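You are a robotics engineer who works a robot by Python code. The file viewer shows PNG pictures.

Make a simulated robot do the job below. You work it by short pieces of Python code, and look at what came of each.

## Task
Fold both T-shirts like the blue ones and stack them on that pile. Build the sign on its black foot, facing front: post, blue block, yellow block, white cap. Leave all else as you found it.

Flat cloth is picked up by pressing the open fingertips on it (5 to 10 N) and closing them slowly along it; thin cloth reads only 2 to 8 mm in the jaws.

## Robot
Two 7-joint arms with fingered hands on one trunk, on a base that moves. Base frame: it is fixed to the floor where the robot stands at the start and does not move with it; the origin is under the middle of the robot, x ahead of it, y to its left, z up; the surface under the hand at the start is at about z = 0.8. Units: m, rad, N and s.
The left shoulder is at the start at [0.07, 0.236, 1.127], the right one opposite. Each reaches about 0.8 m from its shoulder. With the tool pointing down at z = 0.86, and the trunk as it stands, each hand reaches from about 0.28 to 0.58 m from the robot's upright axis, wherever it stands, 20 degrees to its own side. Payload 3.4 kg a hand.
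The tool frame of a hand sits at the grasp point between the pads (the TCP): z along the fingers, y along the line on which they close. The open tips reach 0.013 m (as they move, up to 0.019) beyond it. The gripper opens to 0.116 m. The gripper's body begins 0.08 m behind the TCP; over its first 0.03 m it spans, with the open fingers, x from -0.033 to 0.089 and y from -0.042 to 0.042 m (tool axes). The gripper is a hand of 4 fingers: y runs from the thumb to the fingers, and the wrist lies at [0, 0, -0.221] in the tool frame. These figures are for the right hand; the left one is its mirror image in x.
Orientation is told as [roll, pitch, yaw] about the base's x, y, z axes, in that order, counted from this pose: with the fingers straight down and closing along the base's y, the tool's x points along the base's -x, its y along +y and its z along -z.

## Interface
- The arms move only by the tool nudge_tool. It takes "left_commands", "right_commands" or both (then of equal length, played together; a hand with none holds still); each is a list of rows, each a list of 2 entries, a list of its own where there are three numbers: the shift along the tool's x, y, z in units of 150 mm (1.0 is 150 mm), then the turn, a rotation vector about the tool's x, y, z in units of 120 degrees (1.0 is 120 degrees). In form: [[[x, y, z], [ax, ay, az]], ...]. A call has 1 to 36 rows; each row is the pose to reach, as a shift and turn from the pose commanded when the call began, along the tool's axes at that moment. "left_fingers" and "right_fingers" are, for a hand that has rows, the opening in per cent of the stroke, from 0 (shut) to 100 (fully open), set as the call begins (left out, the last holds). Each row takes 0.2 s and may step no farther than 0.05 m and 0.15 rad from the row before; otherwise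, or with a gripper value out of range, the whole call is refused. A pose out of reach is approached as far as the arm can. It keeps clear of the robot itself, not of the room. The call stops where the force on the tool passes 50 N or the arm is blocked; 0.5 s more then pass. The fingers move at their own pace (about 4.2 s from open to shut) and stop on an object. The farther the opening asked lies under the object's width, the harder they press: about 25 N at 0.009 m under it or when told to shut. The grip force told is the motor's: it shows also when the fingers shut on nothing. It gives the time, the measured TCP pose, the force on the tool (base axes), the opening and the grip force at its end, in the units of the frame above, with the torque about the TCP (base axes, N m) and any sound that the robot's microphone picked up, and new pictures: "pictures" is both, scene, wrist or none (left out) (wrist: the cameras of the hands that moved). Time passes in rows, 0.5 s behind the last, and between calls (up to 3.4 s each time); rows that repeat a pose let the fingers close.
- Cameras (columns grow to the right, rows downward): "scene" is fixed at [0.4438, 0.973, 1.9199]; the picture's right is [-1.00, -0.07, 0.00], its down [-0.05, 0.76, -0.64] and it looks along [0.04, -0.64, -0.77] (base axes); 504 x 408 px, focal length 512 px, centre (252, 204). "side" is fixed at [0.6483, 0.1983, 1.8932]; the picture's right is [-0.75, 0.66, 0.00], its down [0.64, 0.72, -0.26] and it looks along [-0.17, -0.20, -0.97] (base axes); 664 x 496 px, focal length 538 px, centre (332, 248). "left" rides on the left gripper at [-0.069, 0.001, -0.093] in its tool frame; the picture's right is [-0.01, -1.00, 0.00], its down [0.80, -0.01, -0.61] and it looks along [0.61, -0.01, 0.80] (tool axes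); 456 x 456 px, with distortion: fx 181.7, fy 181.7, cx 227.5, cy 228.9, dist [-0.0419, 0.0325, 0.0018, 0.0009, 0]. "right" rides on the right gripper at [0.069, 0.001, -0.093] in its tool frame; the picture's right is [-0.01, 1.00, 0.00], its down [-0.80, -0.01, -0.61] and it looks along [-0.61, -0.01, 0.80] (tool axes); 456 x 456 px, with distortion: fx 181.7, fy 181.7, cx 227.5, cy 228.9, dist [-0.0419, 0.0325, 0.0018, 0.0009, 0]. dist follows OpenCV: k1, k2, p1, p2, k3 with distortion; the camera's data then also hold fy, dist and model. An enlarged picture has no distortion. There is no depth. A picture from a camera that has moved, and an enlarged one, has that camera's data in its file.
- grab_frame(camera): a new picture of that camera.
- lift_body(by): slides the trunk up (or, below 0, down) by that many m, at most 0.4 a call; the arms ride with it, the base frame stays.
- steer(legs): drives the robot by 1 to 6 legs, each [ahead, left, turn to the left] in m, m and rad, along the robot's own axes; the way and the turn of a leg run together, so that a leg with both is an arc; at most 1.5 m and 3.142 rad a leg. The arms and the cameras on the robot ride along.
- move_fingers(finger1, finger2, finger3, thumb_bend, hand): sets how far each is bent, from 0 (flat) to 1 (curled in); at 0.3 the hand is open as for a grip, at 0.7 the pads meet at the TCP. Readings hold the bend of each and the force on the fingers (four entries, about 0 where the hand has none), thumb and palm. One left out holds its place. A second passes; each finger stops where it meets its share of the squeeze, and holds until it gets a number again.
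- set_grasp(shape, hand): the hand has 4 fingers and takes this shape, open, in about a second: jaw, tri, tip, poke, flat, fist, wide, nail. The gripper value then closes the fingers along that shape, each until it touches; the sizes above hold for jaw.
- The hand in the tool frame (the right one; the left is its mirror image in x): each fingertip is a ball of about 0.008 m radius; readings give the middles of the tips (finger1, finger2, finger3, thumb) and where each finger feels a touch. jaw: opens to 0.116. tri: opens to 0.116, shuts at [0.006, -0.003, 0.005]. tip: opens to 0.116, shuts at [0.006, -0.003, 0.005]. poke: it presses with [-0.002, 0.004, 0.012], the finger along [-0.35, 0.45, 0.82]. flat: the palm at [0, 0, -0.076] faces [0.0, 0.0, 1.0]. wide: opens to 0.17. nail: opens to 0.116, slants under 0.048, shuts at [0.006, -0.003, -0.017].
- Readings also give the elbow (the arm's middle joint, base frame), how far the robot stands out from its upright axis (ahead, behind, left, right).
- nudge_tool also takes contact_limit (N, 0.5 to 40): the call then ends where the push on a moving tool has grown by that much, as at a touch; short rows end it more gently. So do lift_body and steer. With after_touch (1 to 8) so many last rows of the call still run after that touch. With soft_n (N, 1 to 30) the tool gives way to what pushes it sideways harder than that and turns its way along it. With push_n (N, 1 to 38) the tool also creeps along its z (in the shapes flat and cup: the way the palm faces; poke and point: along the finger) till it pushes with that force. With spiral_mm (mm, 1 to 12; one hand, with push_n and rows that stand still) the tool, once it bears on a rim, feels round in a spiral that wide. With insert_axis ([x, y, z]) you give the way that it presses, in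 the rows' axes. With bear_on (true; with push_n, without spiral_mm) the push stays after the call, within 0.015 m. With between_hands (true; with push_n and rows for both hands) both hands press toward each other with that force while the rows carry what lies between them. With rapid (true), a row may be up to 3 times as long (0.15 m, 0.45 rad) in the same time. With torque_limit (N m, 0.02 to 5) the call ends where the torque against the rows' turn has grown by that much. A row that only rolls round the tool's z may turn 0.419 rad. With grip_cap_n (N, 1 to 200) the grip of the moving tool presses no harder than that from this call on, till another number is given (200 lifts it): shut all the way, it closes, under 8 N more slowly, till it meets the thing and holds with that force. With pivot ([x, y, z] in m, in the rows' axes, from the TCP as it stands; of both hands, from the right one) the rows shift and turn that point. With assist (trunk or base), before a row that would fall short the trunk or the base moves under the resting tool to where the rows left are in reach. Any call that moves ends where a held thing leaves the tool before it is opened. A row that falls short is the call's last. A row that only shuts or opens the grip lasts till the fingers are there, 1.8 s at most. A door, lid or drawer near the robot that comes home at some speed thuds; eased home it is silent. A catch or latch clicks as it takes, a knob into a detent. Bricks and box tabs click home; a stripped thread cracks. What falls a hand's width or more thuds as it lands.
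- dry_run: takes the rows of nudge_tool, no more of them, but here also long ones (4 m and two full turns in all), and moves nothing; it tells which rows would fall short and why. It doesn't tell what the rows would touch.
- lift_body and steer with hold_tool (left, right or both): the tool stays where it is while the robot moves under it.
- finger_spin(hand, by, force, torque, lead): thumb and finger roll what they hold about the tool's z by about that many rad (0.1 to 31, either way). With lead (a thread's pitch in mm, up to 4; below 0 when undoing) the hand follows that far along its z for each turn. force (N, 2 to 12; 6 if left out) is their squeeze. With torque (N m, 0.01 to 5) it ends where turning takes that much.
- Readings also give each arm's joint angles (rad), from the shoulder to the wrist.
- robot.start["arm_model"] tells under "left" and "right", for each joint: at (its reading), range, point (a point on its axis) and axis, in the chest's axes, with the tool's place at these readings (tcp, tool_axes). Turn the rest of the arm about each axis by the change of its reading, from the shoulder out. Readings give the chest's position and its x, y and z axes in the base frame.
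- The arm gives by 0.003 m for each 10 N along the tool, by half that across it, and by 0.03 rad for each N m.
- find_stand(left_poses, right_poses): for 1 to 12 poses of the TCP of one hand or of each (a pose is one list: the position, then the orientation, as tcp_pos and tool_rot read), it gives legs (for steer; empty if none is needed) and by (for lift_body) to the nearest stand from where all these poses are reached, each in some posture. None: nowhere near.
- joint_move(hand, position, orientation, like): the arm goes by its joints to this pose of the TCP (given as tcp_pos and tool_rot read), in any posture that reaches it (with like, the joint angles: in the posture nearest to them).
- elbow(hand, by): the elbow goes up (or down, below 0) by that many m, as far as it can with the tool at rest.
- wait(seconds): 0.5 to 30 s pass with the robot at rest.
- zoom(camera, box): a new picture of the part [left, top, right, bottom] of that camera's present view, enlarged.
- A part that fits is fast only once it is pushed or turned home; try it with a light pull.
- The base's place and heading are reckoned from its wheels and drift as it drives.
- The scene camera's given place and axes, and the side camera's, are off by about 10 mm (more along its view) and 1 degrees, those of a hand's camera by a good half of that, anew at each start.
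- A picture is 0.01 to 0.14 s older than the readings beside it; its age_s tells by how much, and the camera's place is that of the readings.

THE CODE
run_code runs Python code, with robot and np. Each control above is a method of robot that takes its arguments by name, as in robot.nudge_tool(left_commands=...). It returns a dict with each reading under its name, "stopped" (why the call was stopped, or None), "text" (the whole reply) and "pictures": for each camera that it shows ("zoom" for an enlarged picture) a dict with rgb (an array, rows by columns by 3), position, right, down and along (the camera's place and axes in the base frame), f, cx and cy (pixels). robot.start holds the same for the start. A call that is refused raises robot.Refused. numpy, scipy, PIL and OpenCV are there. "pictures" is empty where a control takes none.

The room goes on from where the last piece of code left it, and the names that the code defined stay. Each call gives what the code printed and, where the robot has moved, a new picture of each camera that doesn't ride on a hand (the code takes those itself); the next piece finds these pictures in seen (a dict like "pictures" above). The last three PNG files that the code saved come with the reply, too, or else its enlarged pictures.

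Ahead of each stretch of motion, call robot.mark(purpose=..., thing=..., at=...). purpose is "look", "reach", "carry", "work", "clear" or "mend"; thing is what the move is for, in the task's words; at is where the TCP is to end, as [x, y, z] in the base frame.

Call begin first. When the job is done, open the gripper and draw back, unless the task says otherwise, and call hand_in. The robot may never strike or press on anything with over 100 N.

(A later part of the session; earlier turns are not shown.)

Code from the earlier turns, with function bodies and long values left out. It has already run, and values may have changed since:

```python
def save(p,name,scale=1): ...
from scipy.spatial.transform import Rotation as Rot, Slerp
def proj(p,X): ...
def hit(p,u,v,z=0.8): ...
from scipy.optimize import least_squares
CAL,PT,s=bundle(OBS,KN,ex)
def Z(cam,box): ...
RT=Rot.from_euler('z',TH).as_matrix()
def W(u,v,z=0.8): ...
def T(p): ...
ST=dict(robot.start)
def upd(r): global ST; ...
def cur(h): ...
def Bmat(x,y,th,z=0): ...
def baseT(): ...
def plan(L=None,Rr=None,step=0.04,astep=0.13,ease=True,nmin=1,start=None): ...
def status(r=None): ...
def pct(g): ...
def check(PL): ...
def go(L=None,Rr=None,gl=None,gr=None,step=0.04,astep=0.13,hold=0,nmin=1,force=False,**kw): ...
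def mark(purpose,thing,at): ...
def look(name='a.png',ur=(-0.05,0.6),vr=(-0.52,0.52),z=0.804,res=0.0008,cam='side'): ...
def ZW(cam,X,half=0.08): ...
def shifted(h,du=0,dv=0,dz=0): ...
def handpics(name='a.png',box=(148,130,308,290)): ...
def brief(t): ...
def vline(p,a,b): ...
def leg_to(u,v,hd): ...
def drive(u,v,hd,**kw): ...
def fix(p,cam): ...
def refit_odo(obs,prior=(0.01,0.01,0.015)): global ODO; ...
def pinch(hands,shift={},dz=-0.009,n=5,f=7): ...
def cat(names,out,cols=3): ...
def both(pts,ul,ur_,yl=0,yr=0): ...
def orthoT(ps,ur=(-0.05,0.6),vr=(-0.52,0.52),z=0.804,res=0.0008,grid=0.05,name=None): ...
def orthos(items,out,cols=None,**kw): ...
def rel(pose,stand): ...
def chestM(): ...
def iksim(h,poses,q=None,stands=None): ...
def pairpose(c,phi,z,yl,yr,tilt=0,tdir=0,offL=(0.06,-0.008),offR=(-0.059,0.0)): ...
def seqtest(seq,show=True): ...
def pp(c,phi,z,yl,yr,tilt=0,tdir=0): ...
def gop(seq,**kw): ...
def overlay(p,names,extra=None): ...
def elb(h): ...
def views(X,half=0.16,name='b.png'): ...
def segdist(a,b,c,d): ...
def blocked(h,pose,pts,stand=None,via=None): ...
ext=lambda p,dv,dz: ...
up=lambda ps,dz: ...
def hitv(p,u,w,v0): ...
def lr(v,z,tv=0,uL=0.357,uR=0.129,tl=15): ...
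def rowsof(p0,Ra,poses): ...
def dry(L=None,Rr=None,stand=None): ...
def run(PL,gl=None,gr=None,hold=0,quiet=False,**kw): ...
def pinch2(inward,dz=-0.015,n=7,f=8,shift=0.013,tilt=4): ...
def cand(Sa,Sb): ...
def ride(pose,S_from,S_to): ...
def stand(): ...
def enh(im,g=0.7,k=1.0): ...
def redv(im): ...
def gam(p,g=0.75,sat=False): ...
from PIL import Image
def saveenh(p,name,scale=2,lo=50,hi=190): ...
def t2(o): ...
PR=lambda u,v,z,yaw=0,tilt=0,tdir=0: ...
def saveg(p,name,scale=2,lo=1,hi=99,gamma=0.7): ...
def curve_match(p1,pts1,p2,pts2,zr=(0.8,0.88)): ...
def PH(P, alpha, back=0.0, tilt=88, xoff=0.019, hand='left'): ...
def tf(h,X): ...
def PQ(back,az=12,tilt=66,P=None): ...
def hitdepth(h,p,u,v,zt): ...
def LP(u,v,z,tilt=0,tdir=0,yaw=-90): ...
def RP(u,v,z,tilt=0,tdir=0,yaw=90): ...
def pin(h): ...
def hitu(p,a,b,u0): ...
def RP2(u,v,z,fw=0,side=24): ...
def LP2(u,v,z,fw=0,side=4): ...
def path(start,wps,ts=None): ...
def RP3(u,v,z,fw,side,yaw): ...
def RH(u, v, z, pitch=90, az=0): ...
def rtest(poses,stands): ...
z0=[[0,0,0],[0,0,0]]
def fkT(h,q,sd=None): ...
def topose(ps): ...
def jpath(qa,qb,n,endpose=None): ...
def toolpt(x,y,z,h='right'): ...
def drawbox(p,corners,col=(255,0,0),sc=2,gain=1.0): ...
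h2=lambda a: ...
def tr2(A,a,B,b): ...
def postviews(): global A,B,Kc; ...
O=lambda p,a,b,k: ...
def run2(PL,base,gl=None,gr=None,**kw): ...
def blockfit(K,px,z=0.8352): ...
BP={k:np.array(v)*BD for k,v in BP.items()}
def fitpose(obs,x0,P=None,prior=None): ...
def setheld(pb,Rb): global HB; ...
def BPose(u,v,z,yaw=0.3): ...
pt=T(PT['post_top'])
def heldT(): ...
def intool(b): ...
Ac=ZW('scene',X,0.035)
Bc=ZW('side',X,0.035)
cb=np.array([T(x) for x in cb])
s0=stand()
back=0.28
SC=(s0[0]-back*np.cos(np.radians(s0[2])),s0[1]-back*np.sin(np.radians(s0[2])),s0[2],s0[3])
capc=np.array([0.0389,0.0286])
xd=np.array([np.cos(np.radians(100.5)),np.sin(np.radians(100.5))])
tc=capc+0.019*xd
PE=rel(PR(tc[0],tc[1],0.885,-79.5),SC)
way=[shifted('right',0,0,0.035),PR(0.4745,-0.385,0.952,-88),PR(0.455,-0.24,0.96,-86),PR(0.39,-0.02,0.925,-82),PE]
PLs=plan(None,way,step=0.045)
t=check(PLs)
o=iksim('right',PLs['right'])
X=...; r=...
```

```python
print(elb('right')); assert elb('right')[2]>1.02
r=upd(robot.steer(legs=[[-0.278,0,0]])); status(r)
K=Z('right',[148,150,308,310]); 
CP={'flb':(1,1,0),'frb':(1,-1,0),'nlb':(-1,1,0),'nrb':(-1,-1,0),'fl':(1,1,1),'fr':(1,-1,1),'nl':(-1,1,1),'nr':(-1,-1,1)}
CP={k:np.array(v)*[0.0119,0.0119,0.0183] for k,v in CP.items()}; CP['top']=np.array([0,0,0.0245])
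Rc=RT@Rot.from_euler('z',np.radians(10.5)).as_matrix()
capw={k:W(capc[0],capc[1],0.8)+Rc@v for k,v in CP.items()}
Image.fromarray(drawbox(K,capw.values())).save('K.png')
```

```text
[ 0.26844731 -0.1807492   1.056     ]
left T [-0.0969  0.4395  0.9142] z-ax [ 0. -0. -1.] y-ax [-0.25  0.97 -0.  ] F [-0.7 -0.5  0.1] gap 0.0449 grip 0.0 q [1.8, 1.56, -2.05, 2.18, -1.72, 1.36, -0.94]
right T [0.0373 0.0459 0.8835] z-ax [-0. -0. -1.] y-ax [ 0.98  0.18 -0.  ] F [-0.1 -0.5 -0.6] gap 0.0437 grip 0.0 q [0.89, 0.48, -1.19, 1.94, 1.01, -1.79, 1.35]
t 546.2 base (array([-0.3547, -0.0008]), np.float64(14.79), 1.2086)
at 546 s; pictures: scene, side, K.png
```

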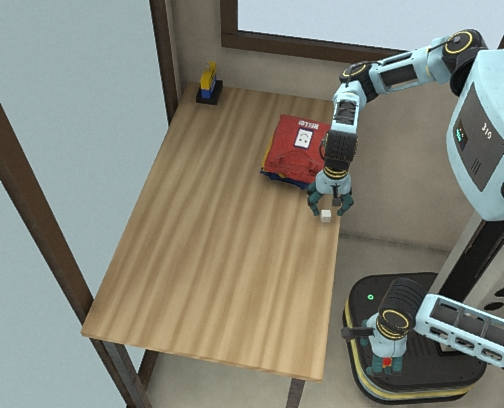

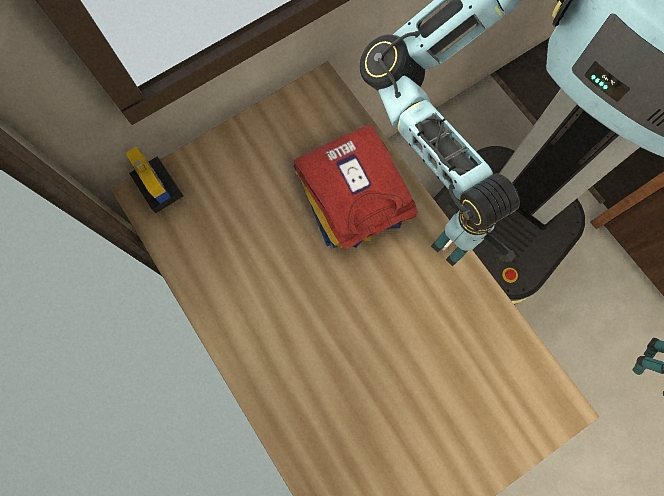

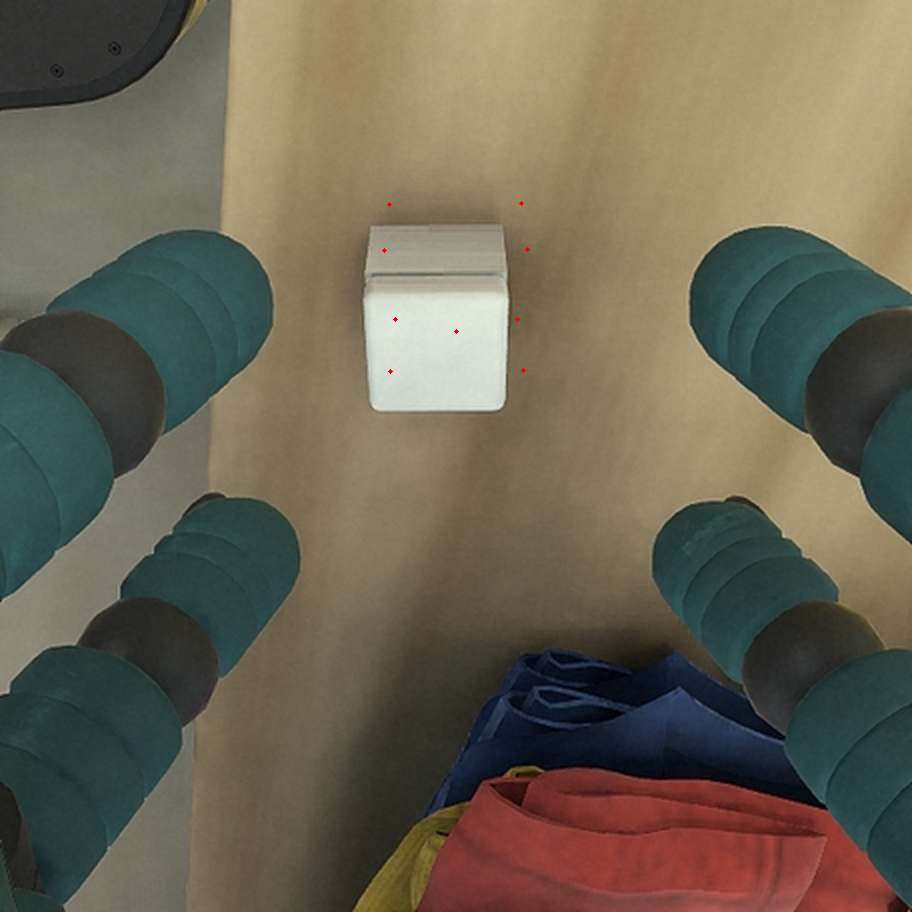

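```python
refit_odo([(K,h2(a),h2(b),capw[k]) for a,b,k in [(370,226,'nlb'),(503,224,'flb'),(364,274,'nl'),(508,272,'fl'),(437,352,'top')]],prior=(0.01,0.01,0.004))
status()
yd=np.array([np.cos(np.radians(10.5)),np.sin(np.radians(10.5))]); tc=capc+0.019*xd-0.0005*yd
r=go(None,[PR(tc[0],tc[1],0.85,-79.5),PR(tc[0],tc[1],0.8165,-79.5)],step=0.01,contact_limit=5)
print(elb('right'))
K0=Z('right',[168,210,288,330]); Image.fromarray(drawbox(K0,capw.values())).save('K.png')
```

```text
drift [ 0.0032  0.0044 -0.0001] res px [ 0.9 -0.  -0.4  0.5  0.5 -0.6 -0.8 -0.1 -0.2  0.1]
left T [-0.0943  0.4443  0.9142] z-ax [ 0. -0. -1.] y-ax [-0.25  0.97 -0.  ] F [-0.7 -0.5  0.1] gap 0.0449 grip 0.0 q [1.8, 1.56, -2.05, 2.18, -1.72, 1.36, -0.94]
right T [0.0399 0.0506 0.8835] z-ax [-0. -0. -1.] y-ax [ 0.98  0.18 -0.  ] F [-0.1 -0.5 -0.6] gap 0.0437 grip 0.0 q [0.89, 0.48, -1.19, 1.94, 1.01, -1.79, 1.35]
t 546.2 base (array([-0.3521,  0.004 ]), np.float64(14.78), 1.2086)
left T [-0.0976  0.4434  0.9155] z-ax [ 0. -0. -1.] y-ax [-0.25  0.97 -0.  ] F [-0.7  0.2 -0.4] gap 0.0449 grip 0.1 q [1.8, 1.57, -2.05, 2.19, -1.72, 1.37, -0.94]
right T [0.0323 0.0461 0.8182] z-ax [ 0. -0. -1.] y-ax [0.98 0.18 0.  ] F [ 0.1 -0.3 -0.1] gap 0.0437 grip 0.2 q [0.79, 0.49, -1.27, 1.85, 0.89, -1.64, 1.31]
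   right joints allow a turn about the tool's z of : [2.443, -4.538]
t 549.5 base (array([-0.3525,  0.0039]), np.float64(14.78), 1.2087)
[-0.01628217 -0.25684556  1.036     ]
at 550 s; pictures: scene, side, K.png
```

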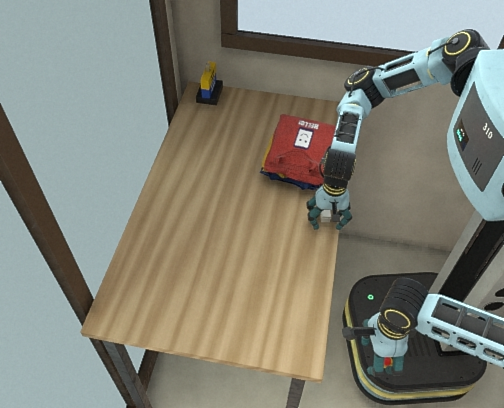

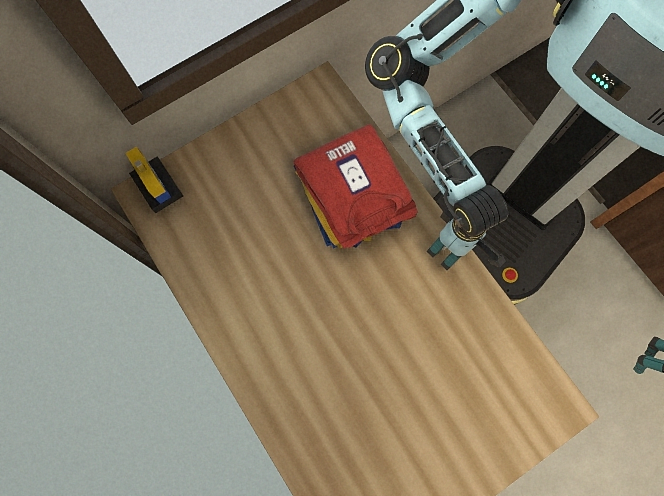

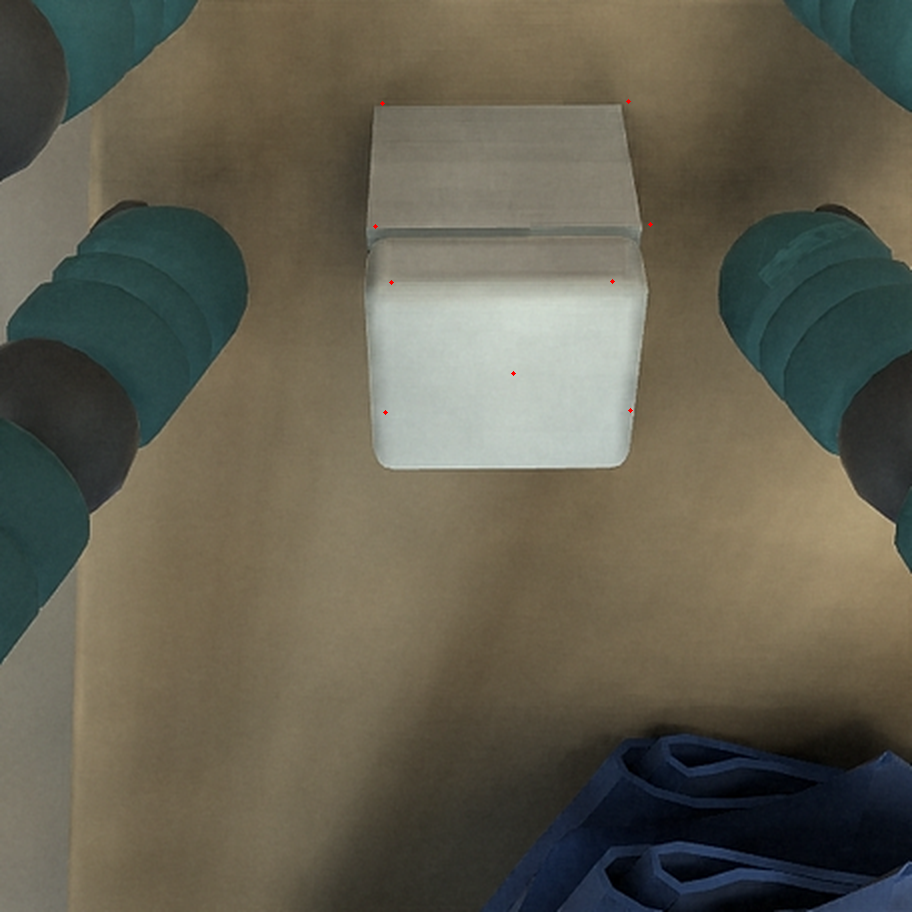

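```python
r=go(None,[shifted('right',0.0019*yd[0],0.0019*yd[1]+0.0003,-0.0024)],quiet=True)
r=upd(robot.move_fingers(finger2=0.85,finger3=0.85,hand='right')); status(r)
print(ST['right_bend'],ST['right_fingertips'],ST['right_finger forces'],ST.get('right_touch'))
K=Z('right',[168,210,288,330]); Image.fromarray(drawbox(K,capw.values())).save('K.png')
```

```text
left T [-0.0976  0.4434  0.9155] z-ax [ 0. -0. -1.] y-ax [-0.25  0.97 -0.  ] F [-0.6  0.2 -0.6] gap 0.0449 grip 0.1 q [1.8, 1.57, -2.05, 2.19, -1.72, 1.37, -0.94]
right T [0.0343 0.047  0.8155] z-ax [ 0. -0. -1.] y-ax [0.98 0.18 0.  ] F [-0.2 -0.7  0.4] gap 0.0447 grip 7.9 q [0.79, 0.48, -1.27, 1.84, 0.89, -1.64, 1.3]
t 551.2 base (array([-0.3525,  0.0039]), np.float64(14.78), 1.2087)
[0.55, 0.64, 0.64, 0.55] [[0.0184, 0.0296, 0.0042], [-0.0182, 0.0172, 0.0032], [-0.0185, -0.0167, 0.0042], [0.0177, -0.03, 0.0052]] [0.0, 7.0, 6.9, 0.1, 0.1, 0.1] [None, [-0.019, 0.0112, 0.0037], [-0.0193, -0.0112, 0.004], None]
at 551 s; pictures: scene, side, K.png
```

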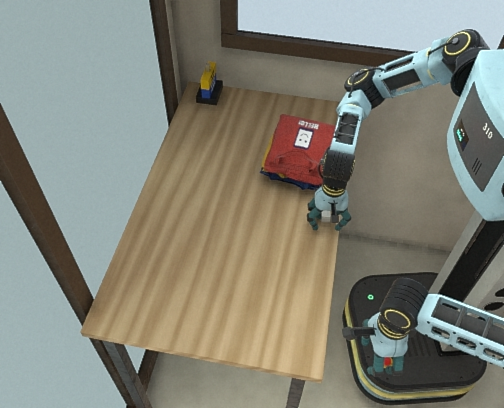

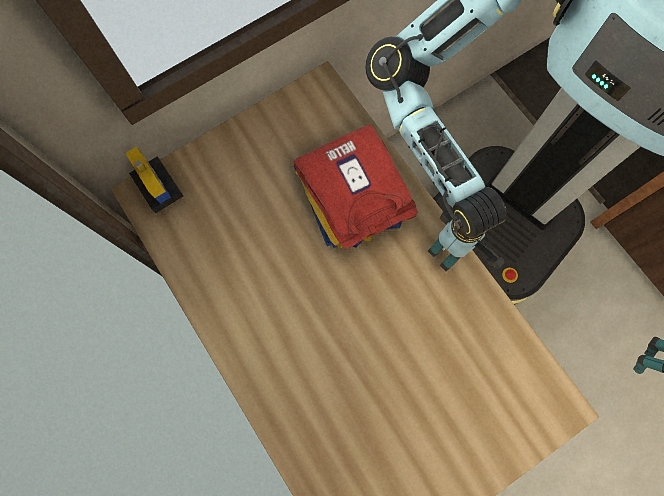

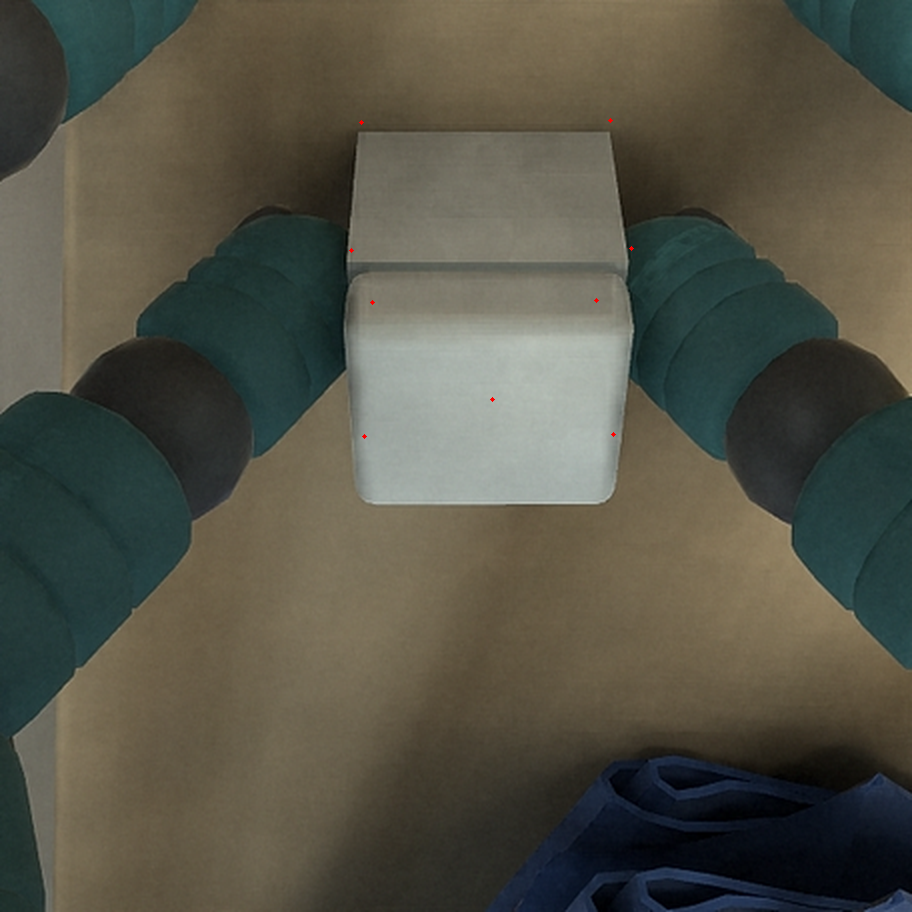

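```python
mark('carry','white cap',W(0.4746,-0.40,0.92))
r=go(None,[shifted('right',0,0,0.02),shifted('right',0.003,0.004,0.075)],step=0.025)
print(ST['right_finger forces'])
K1=Z('right',[168,210,288,330]); print('picture change',np.abs(K1['rgb'][70:250,180:310].astype(int)-K['rgb'][70:250,180:310]).mean())
assert ST['right_finger forces'][1]>4 and not r.get('stopped')
r=upd(robot.steer(legs=[[0.278,0,0]])); status(r); print(ST['right_finger forces'])
K=Z('right',[168,210,288,330]); save(K,'K.png',2)
A=ZW('scene',toolpt(-0.019,0,0),0.04); B=ZW('side',toolpt(-0.019,0,0),0.04); save(A,'a.png',2); save(B,'b.png',2)
```

```text
left T [-0.0976  0.4434  0.9155] z-ax [ 0. -0. -1.] y-ax [-0.25  0.97 -0.  ] F [-0.7 -0.1 -0.6] gap 0.0449 grip 0.0 q [1.8, 1.57, -2.05, 2.19, -1.72, 1.37, -0.94]
right T [0.0368 0.0507 0.8905] z-ax [ 0.  0. -1.] y-ax [0.98 0.18 0.  ] F [ 0.1 -0.4 -0.8] gap 0.0447 grip 7.7 q [0.88, 0.47, -1.17, 1.94, 1.0, -1.81, 1.35]
   right joints allow a turn about the tool's z of : [1.745, -4.538]
t 552.8 base (array([-0.3525,  0.0039]), np.float64(14.78), 1.2087)
[0.0, 7.1, 7.1, 0.0, 0.0, 0.0]
picture change 26.94068376068376
left T [0.1759 0.5161 0.9147] z-ax [ 0. -0. -1.] y-ax [-0.25  0.97 -0.  ] F [-0.3 -0.3  0.6] gap 0.0449 grip 0.0 q [1.8, 1.57, -2.05, 2.19, -1.72, 1.36, -0.94]
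right T [0.3091 0.1234 0.8899] z-ax [ 0. -0. -1.] y-ax [0.98 0.18 0.  ] F [-0.  -0.5 -0.4] gap 0.0447 grip 6.2 q [0.88, 0.47, -1.17, 1.94, 1.01, -1.81, 1.35]
t 555.4 base (array([-0.0824,  0.078 ]), np.float64(14.95), 1.2087)
[0.0, 7.1, 7.1, 0.0, 0.1, 0.1]
at 555 s; pictures: scene, side, K.png, a.png, b.png
```

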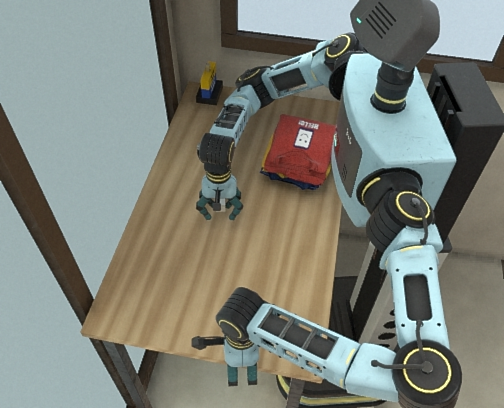

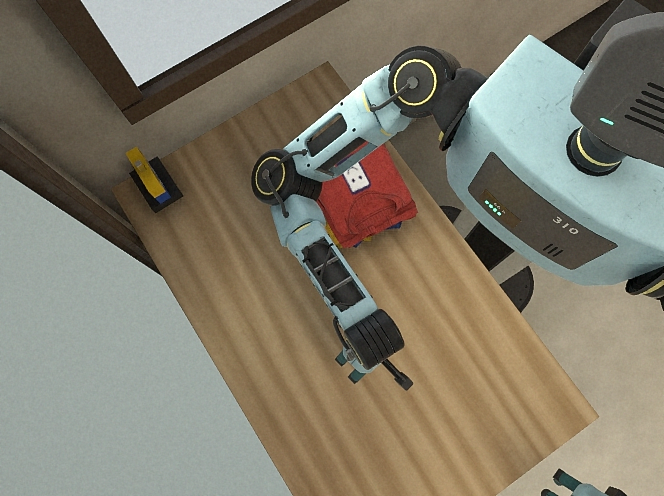

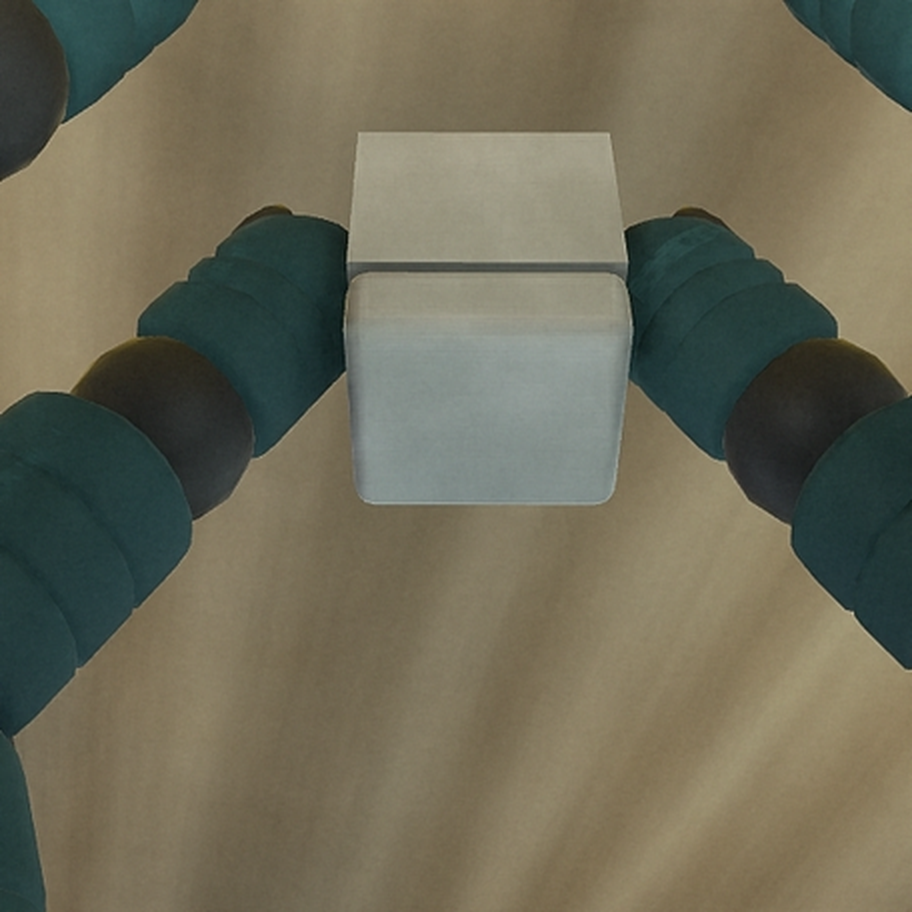

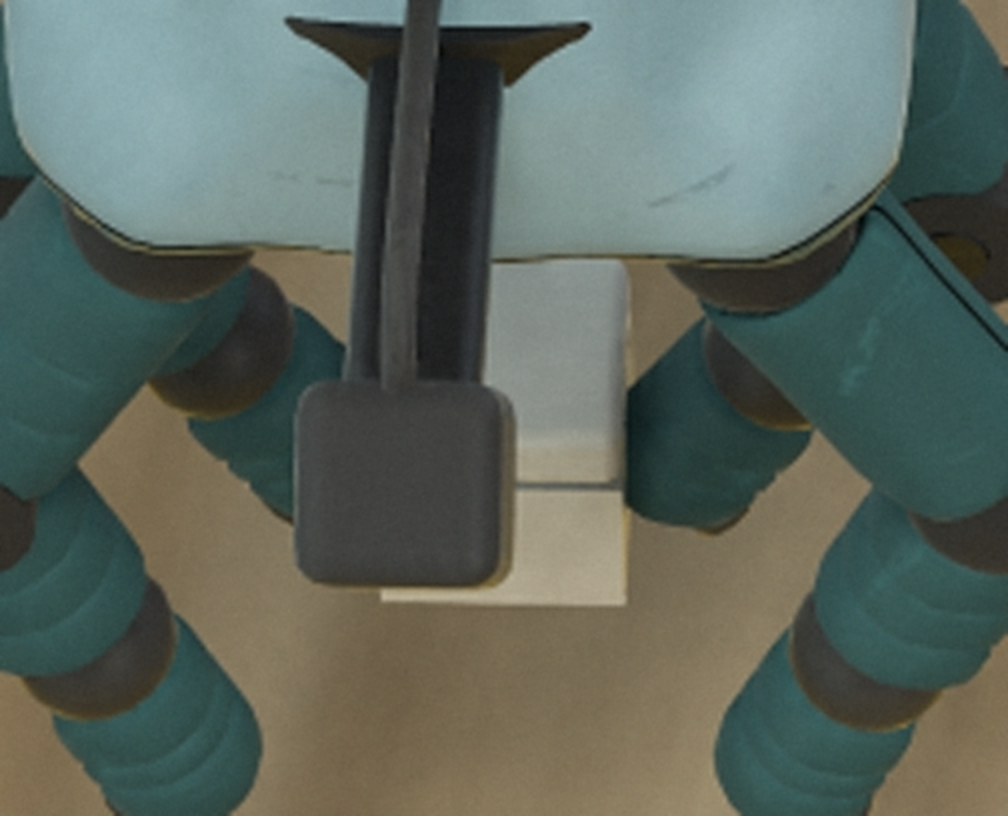

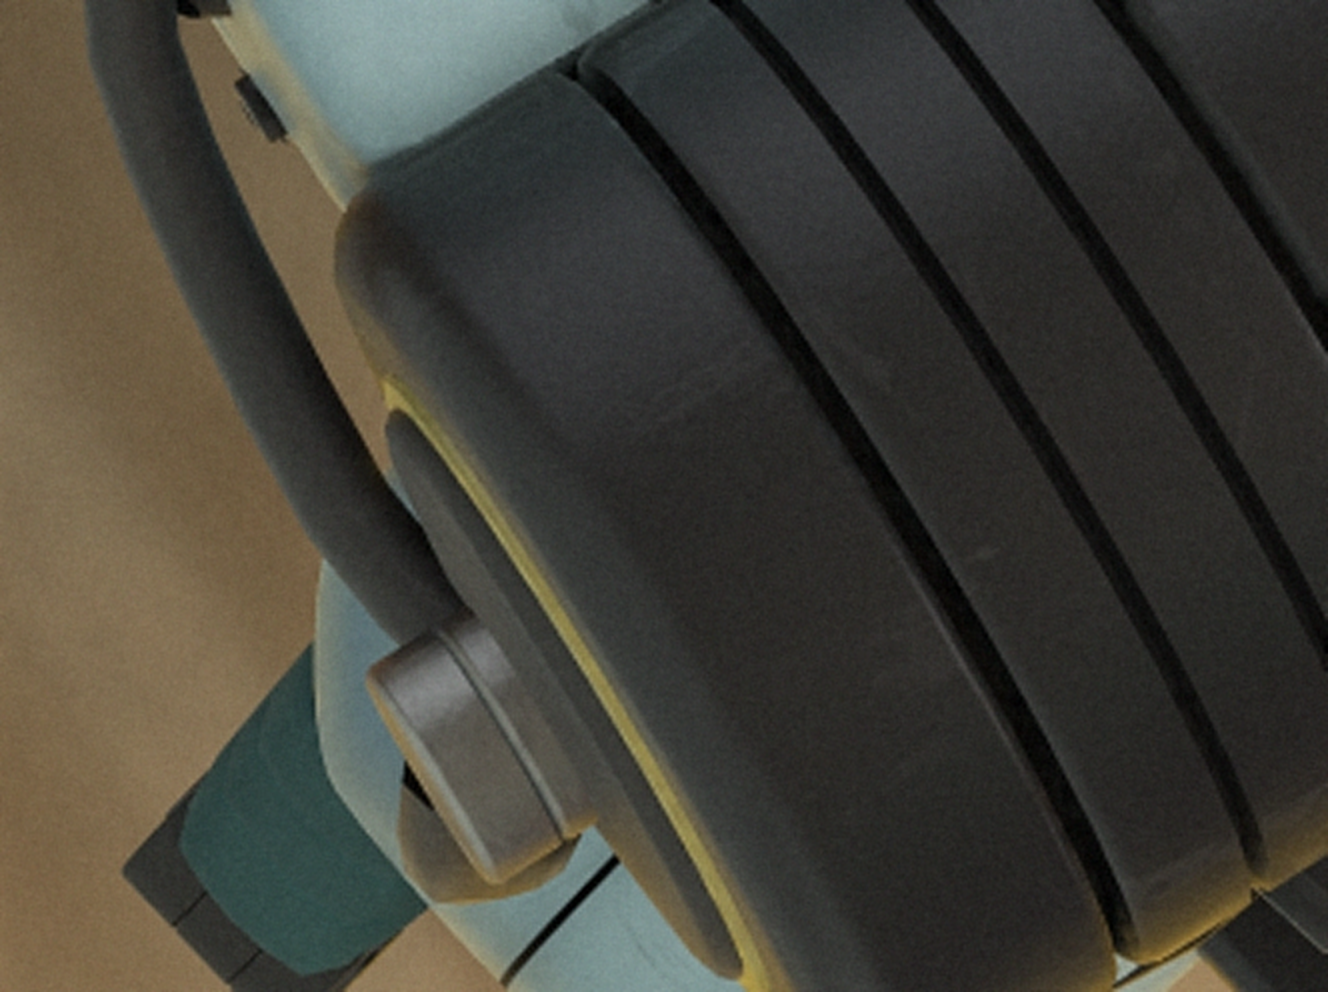

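```python
p,R=cur('right')
ck=['nlb','flb','nl','fl']
def capfit(Kp,px):
    def res(x):
        Rb=R@np.array([[0,1,0],[1,0,0],[0,0,-1.]]).T@Rot.from_rotvec([x[3],x[4],x[5]]).as_matrix(); o=[]
        for (a,b),k in zip(px,ck): o+=list(proj(Kp,p+R@x[:3]+Rb@CP[k])-[h2(a),h2(b)])
        return o+[(x[2]-0.0152)/0.0005,x[3]/0.02,x[4]/0.02]
    s=least_squares(res,[-0.019,0,0.015,0,0,0],x_scale=[.001]*3+[.02]*3); print(np.round(s.x[:3],4),np.round(np.degrees(s.x[3:]),2),np.round(s.fun,1))
    return s.x[:3],np.array([[0,1,0],[1,0,0],[0,0,-1.]]).T@Rot.from_rotvec(s.x[3:]).as_matrix()
HB=capfit(K,[(359,132),(610,132),(347,262),(628,262)])
BPblock=BP; BP=CP
way=[BPose(0.36,0.0,0.905,7),BPose(0.44,-0.20,0.94,3),BPose(0.470,-0.35,0.947,0.5),BPose(pt[0],-0.419,0.9355)]
PLs=plan(None,way,step=0.042); t=check(PLs); print(t,len(PLs['right']))
o=iksim('right',PLs['right']); print('elbow v min',min(x[1][1] for x in o))
if 'every row' in t:
    r=run(PLs,hold=1); print(heldT(),ST['right_finger forces'])
    def capviews(z=0.93,half=0.04):
        global A,B,K
        X=W(0.4746,-0.415,z)
        A=ZW('scene',X,half); B=ZW('side',X,half); K=Z('right',[168,190,288,310])
        p,R=cur('right'); cs=[p+R@(HB[0]+HB[1]@v) for v in BP.values()]+[PT['post_top']+RT@np.array([a,0.006,0]) for a in (-0.006,0.006)]
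        for q_,n in ((A,'a.png'),(B,'b.png'),(K,'K.png')): Image.fromarray(drawbox(q_,cs,gain=1.3)).save(n)
    capviews()
```

```text
[-0.0196  0.001   0.0149] [ 0.4  -0.31 -0.13] [ 0.5  0.  -0.6 -0.   0.3 -0.1 -0.2 -0.  -0.6  0.3 -0.3]
every row is in reach 15
elbow v min -0.3754663397146457
left T [0.1754 0.5145 0.9157] z-ax [ 0.  0. -1.] y-ax [-0.25  0.97  0.  ] F [-0.3 -0.3  0.5] gap 0.0449 grip 0.1 q [1.8, 1.56, -2.05, 2.19, -1.72, 1.36, -0.94]
right T [ 0.4733 -0.3999  0.95  ] z-ax [-0.01 -0.01 -1.  ] y-ax [ 1.    0.01 -0.01] F [-0.1 -0.3 -0.3] gap 0.0447 grip 7.3 q [0.81, 1.43, -0.8, 1.23, 1.47, -1.55, 0.01]
   right joints allow a turn about the tool's z of : [2.967, -2.967]
t 559.7 base (array([-0.0823,  0.0781]), np.float64(14.95), 1.209)
(array([ 0.4744, -0.4196,  0.9353]), array([-0.12,  0.09,  0.42])) [0.1, 7.1, 7.2, 0.0, 0.1, 0.0]
at 560 s; pictures: scene, side, a.png, b.png, K.png
```

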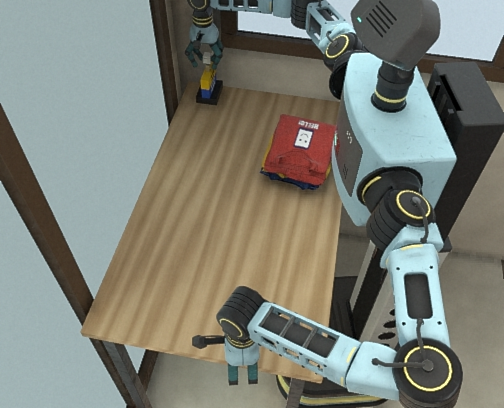

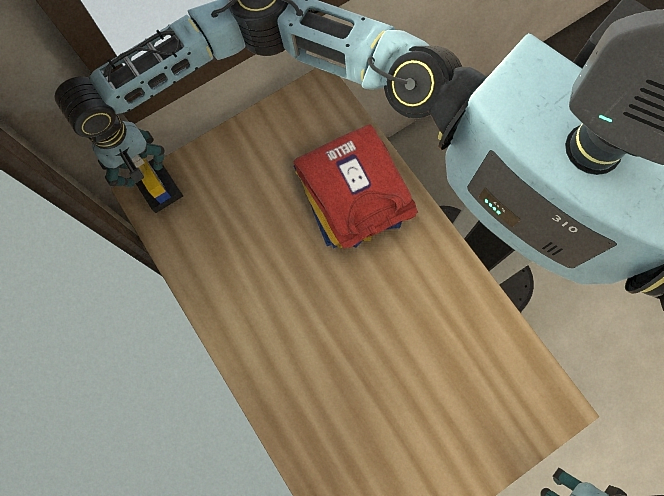

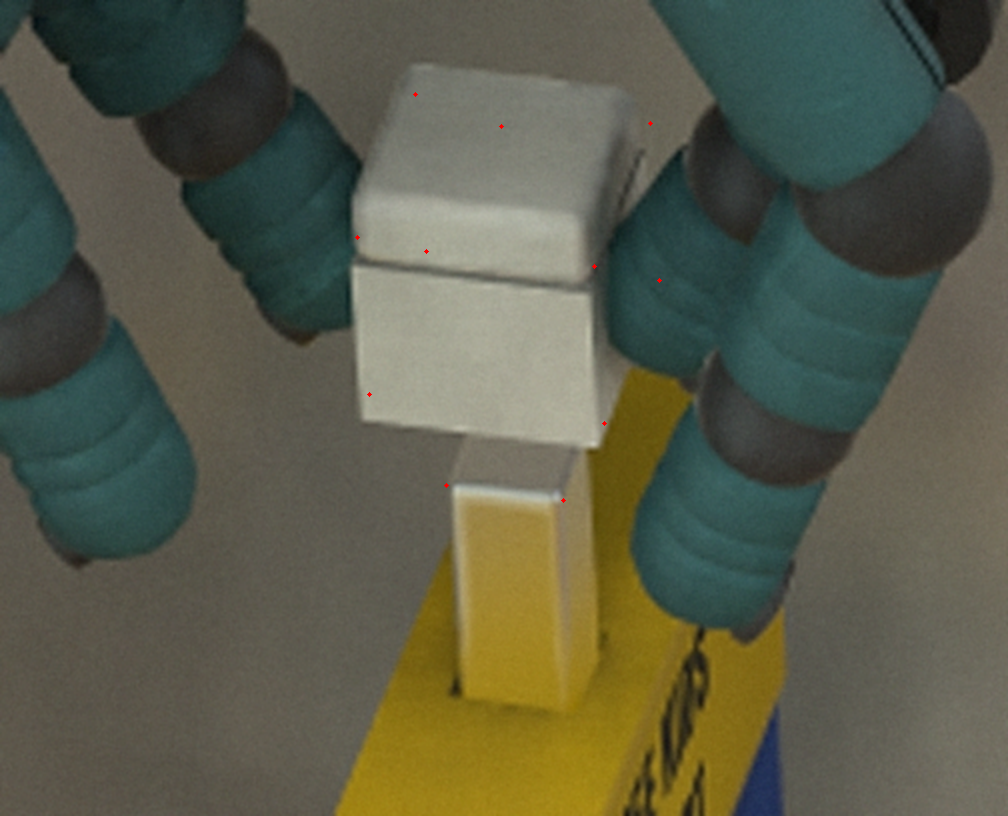

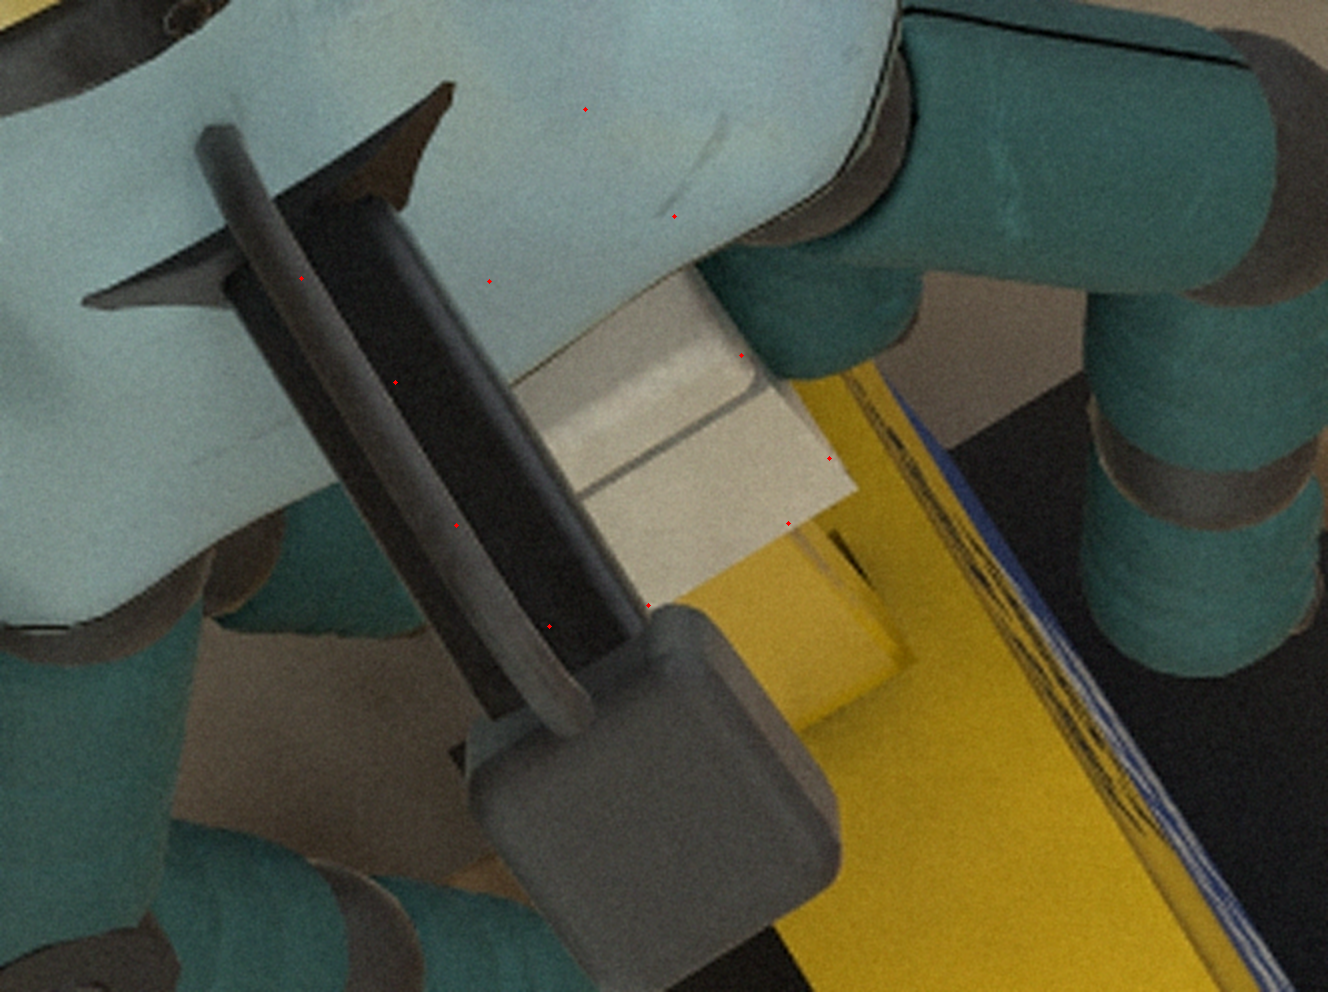

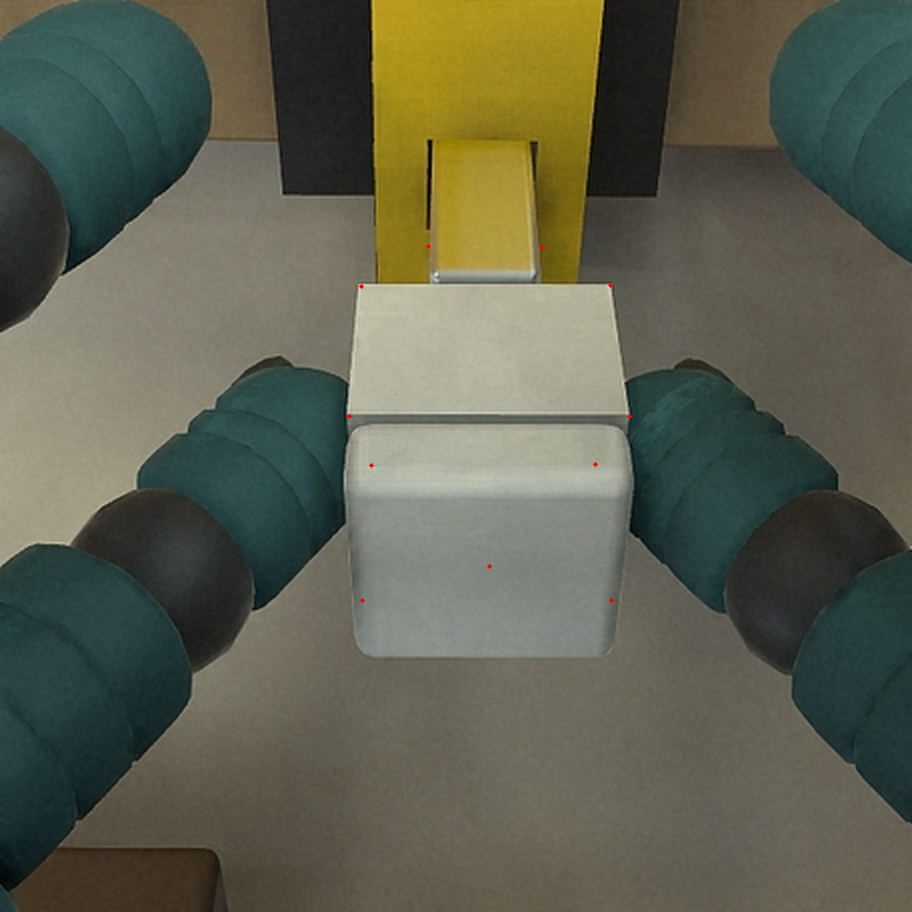

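```python
cf=fitpose([(A,363,421,'flb'),(A,599,448,'nlb'),(A,352,265,'fl'),(A,590,292,'nl'),(A,646,149,'nr'),(B,859,490,'nlb'),(B,772,388,'nl')],[0.4744,-0.417,0.935,0,0,0.007],P=CP,prior=np.array([1,1,1,0.01,0.01,0.01]))
# hand-camera cross-check: post's front top edge against the cap's modelled pose
p,R=cur('right'); e=[T(hit(K,h2(a),h2(b),0.9212)) for a,b in ((430,277),(541,277))]; print(np.round(e,4), 'cap model',heldT()[0])
```

```text
pos [ 0.4741 -0.4162  0.9346] rot deg [-0.03  0.12  0.79] rms 0.53
[[ 0.4688 -0.4172  0.9212]
 [ 0.4807 -0.4172  0.9212]] cap model [ 0.4744 -0.4196  0.9353]
at 560 s; pictures: none, as the robot has not moved
```

```python
setheld(cf[0],RT@Rot.from_rotvec(np.radians([0,0.1,0.6])).as_matrix())
r=go(None,[BPose(0.4745,-0.4190,0.930),BPose(0.4745,-0.4190,0.9248)],step=0.005,hold=1)
print(heldT()); capviews()
```

```text
in tool [-0.0162  0.0007  0.0155]
left T [0.1754 0.5145 0.9157] z-ax [ 0.  0. -1.] y-ax [-0.25  0.97  0.  ] F [-0.4 -0.3  0.6] gap 0.0449 grip 0.1 q [1.8, 1.57, -2.05, 2.19, -1.72, 1.36, -0.94]
right T [ 0.4735 -0.4025  0.9399] z-ax [-0.01 -0.01 -1.  ] y-ax [ 1.    0.   -0.01] F [ 0.3 -0.7  0.3] gap 0.0447 grip 7.6 q [0.79, 1.42, -0.81, 1.21, 1.47, -1.53, 0.01]
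   right joints allow a turn about the tool's z of : [2.967, -2.967]
t 561.2 base (array([-0.0823,  0.0781]), np.float64(14.95), 1.209)
(array([ 0.4741, -0.4188,  0.9245]), array([0.12, 0.1 , 0.08]))
at 561 s; pictures: scene, side, a.png, b.png, K.png
```

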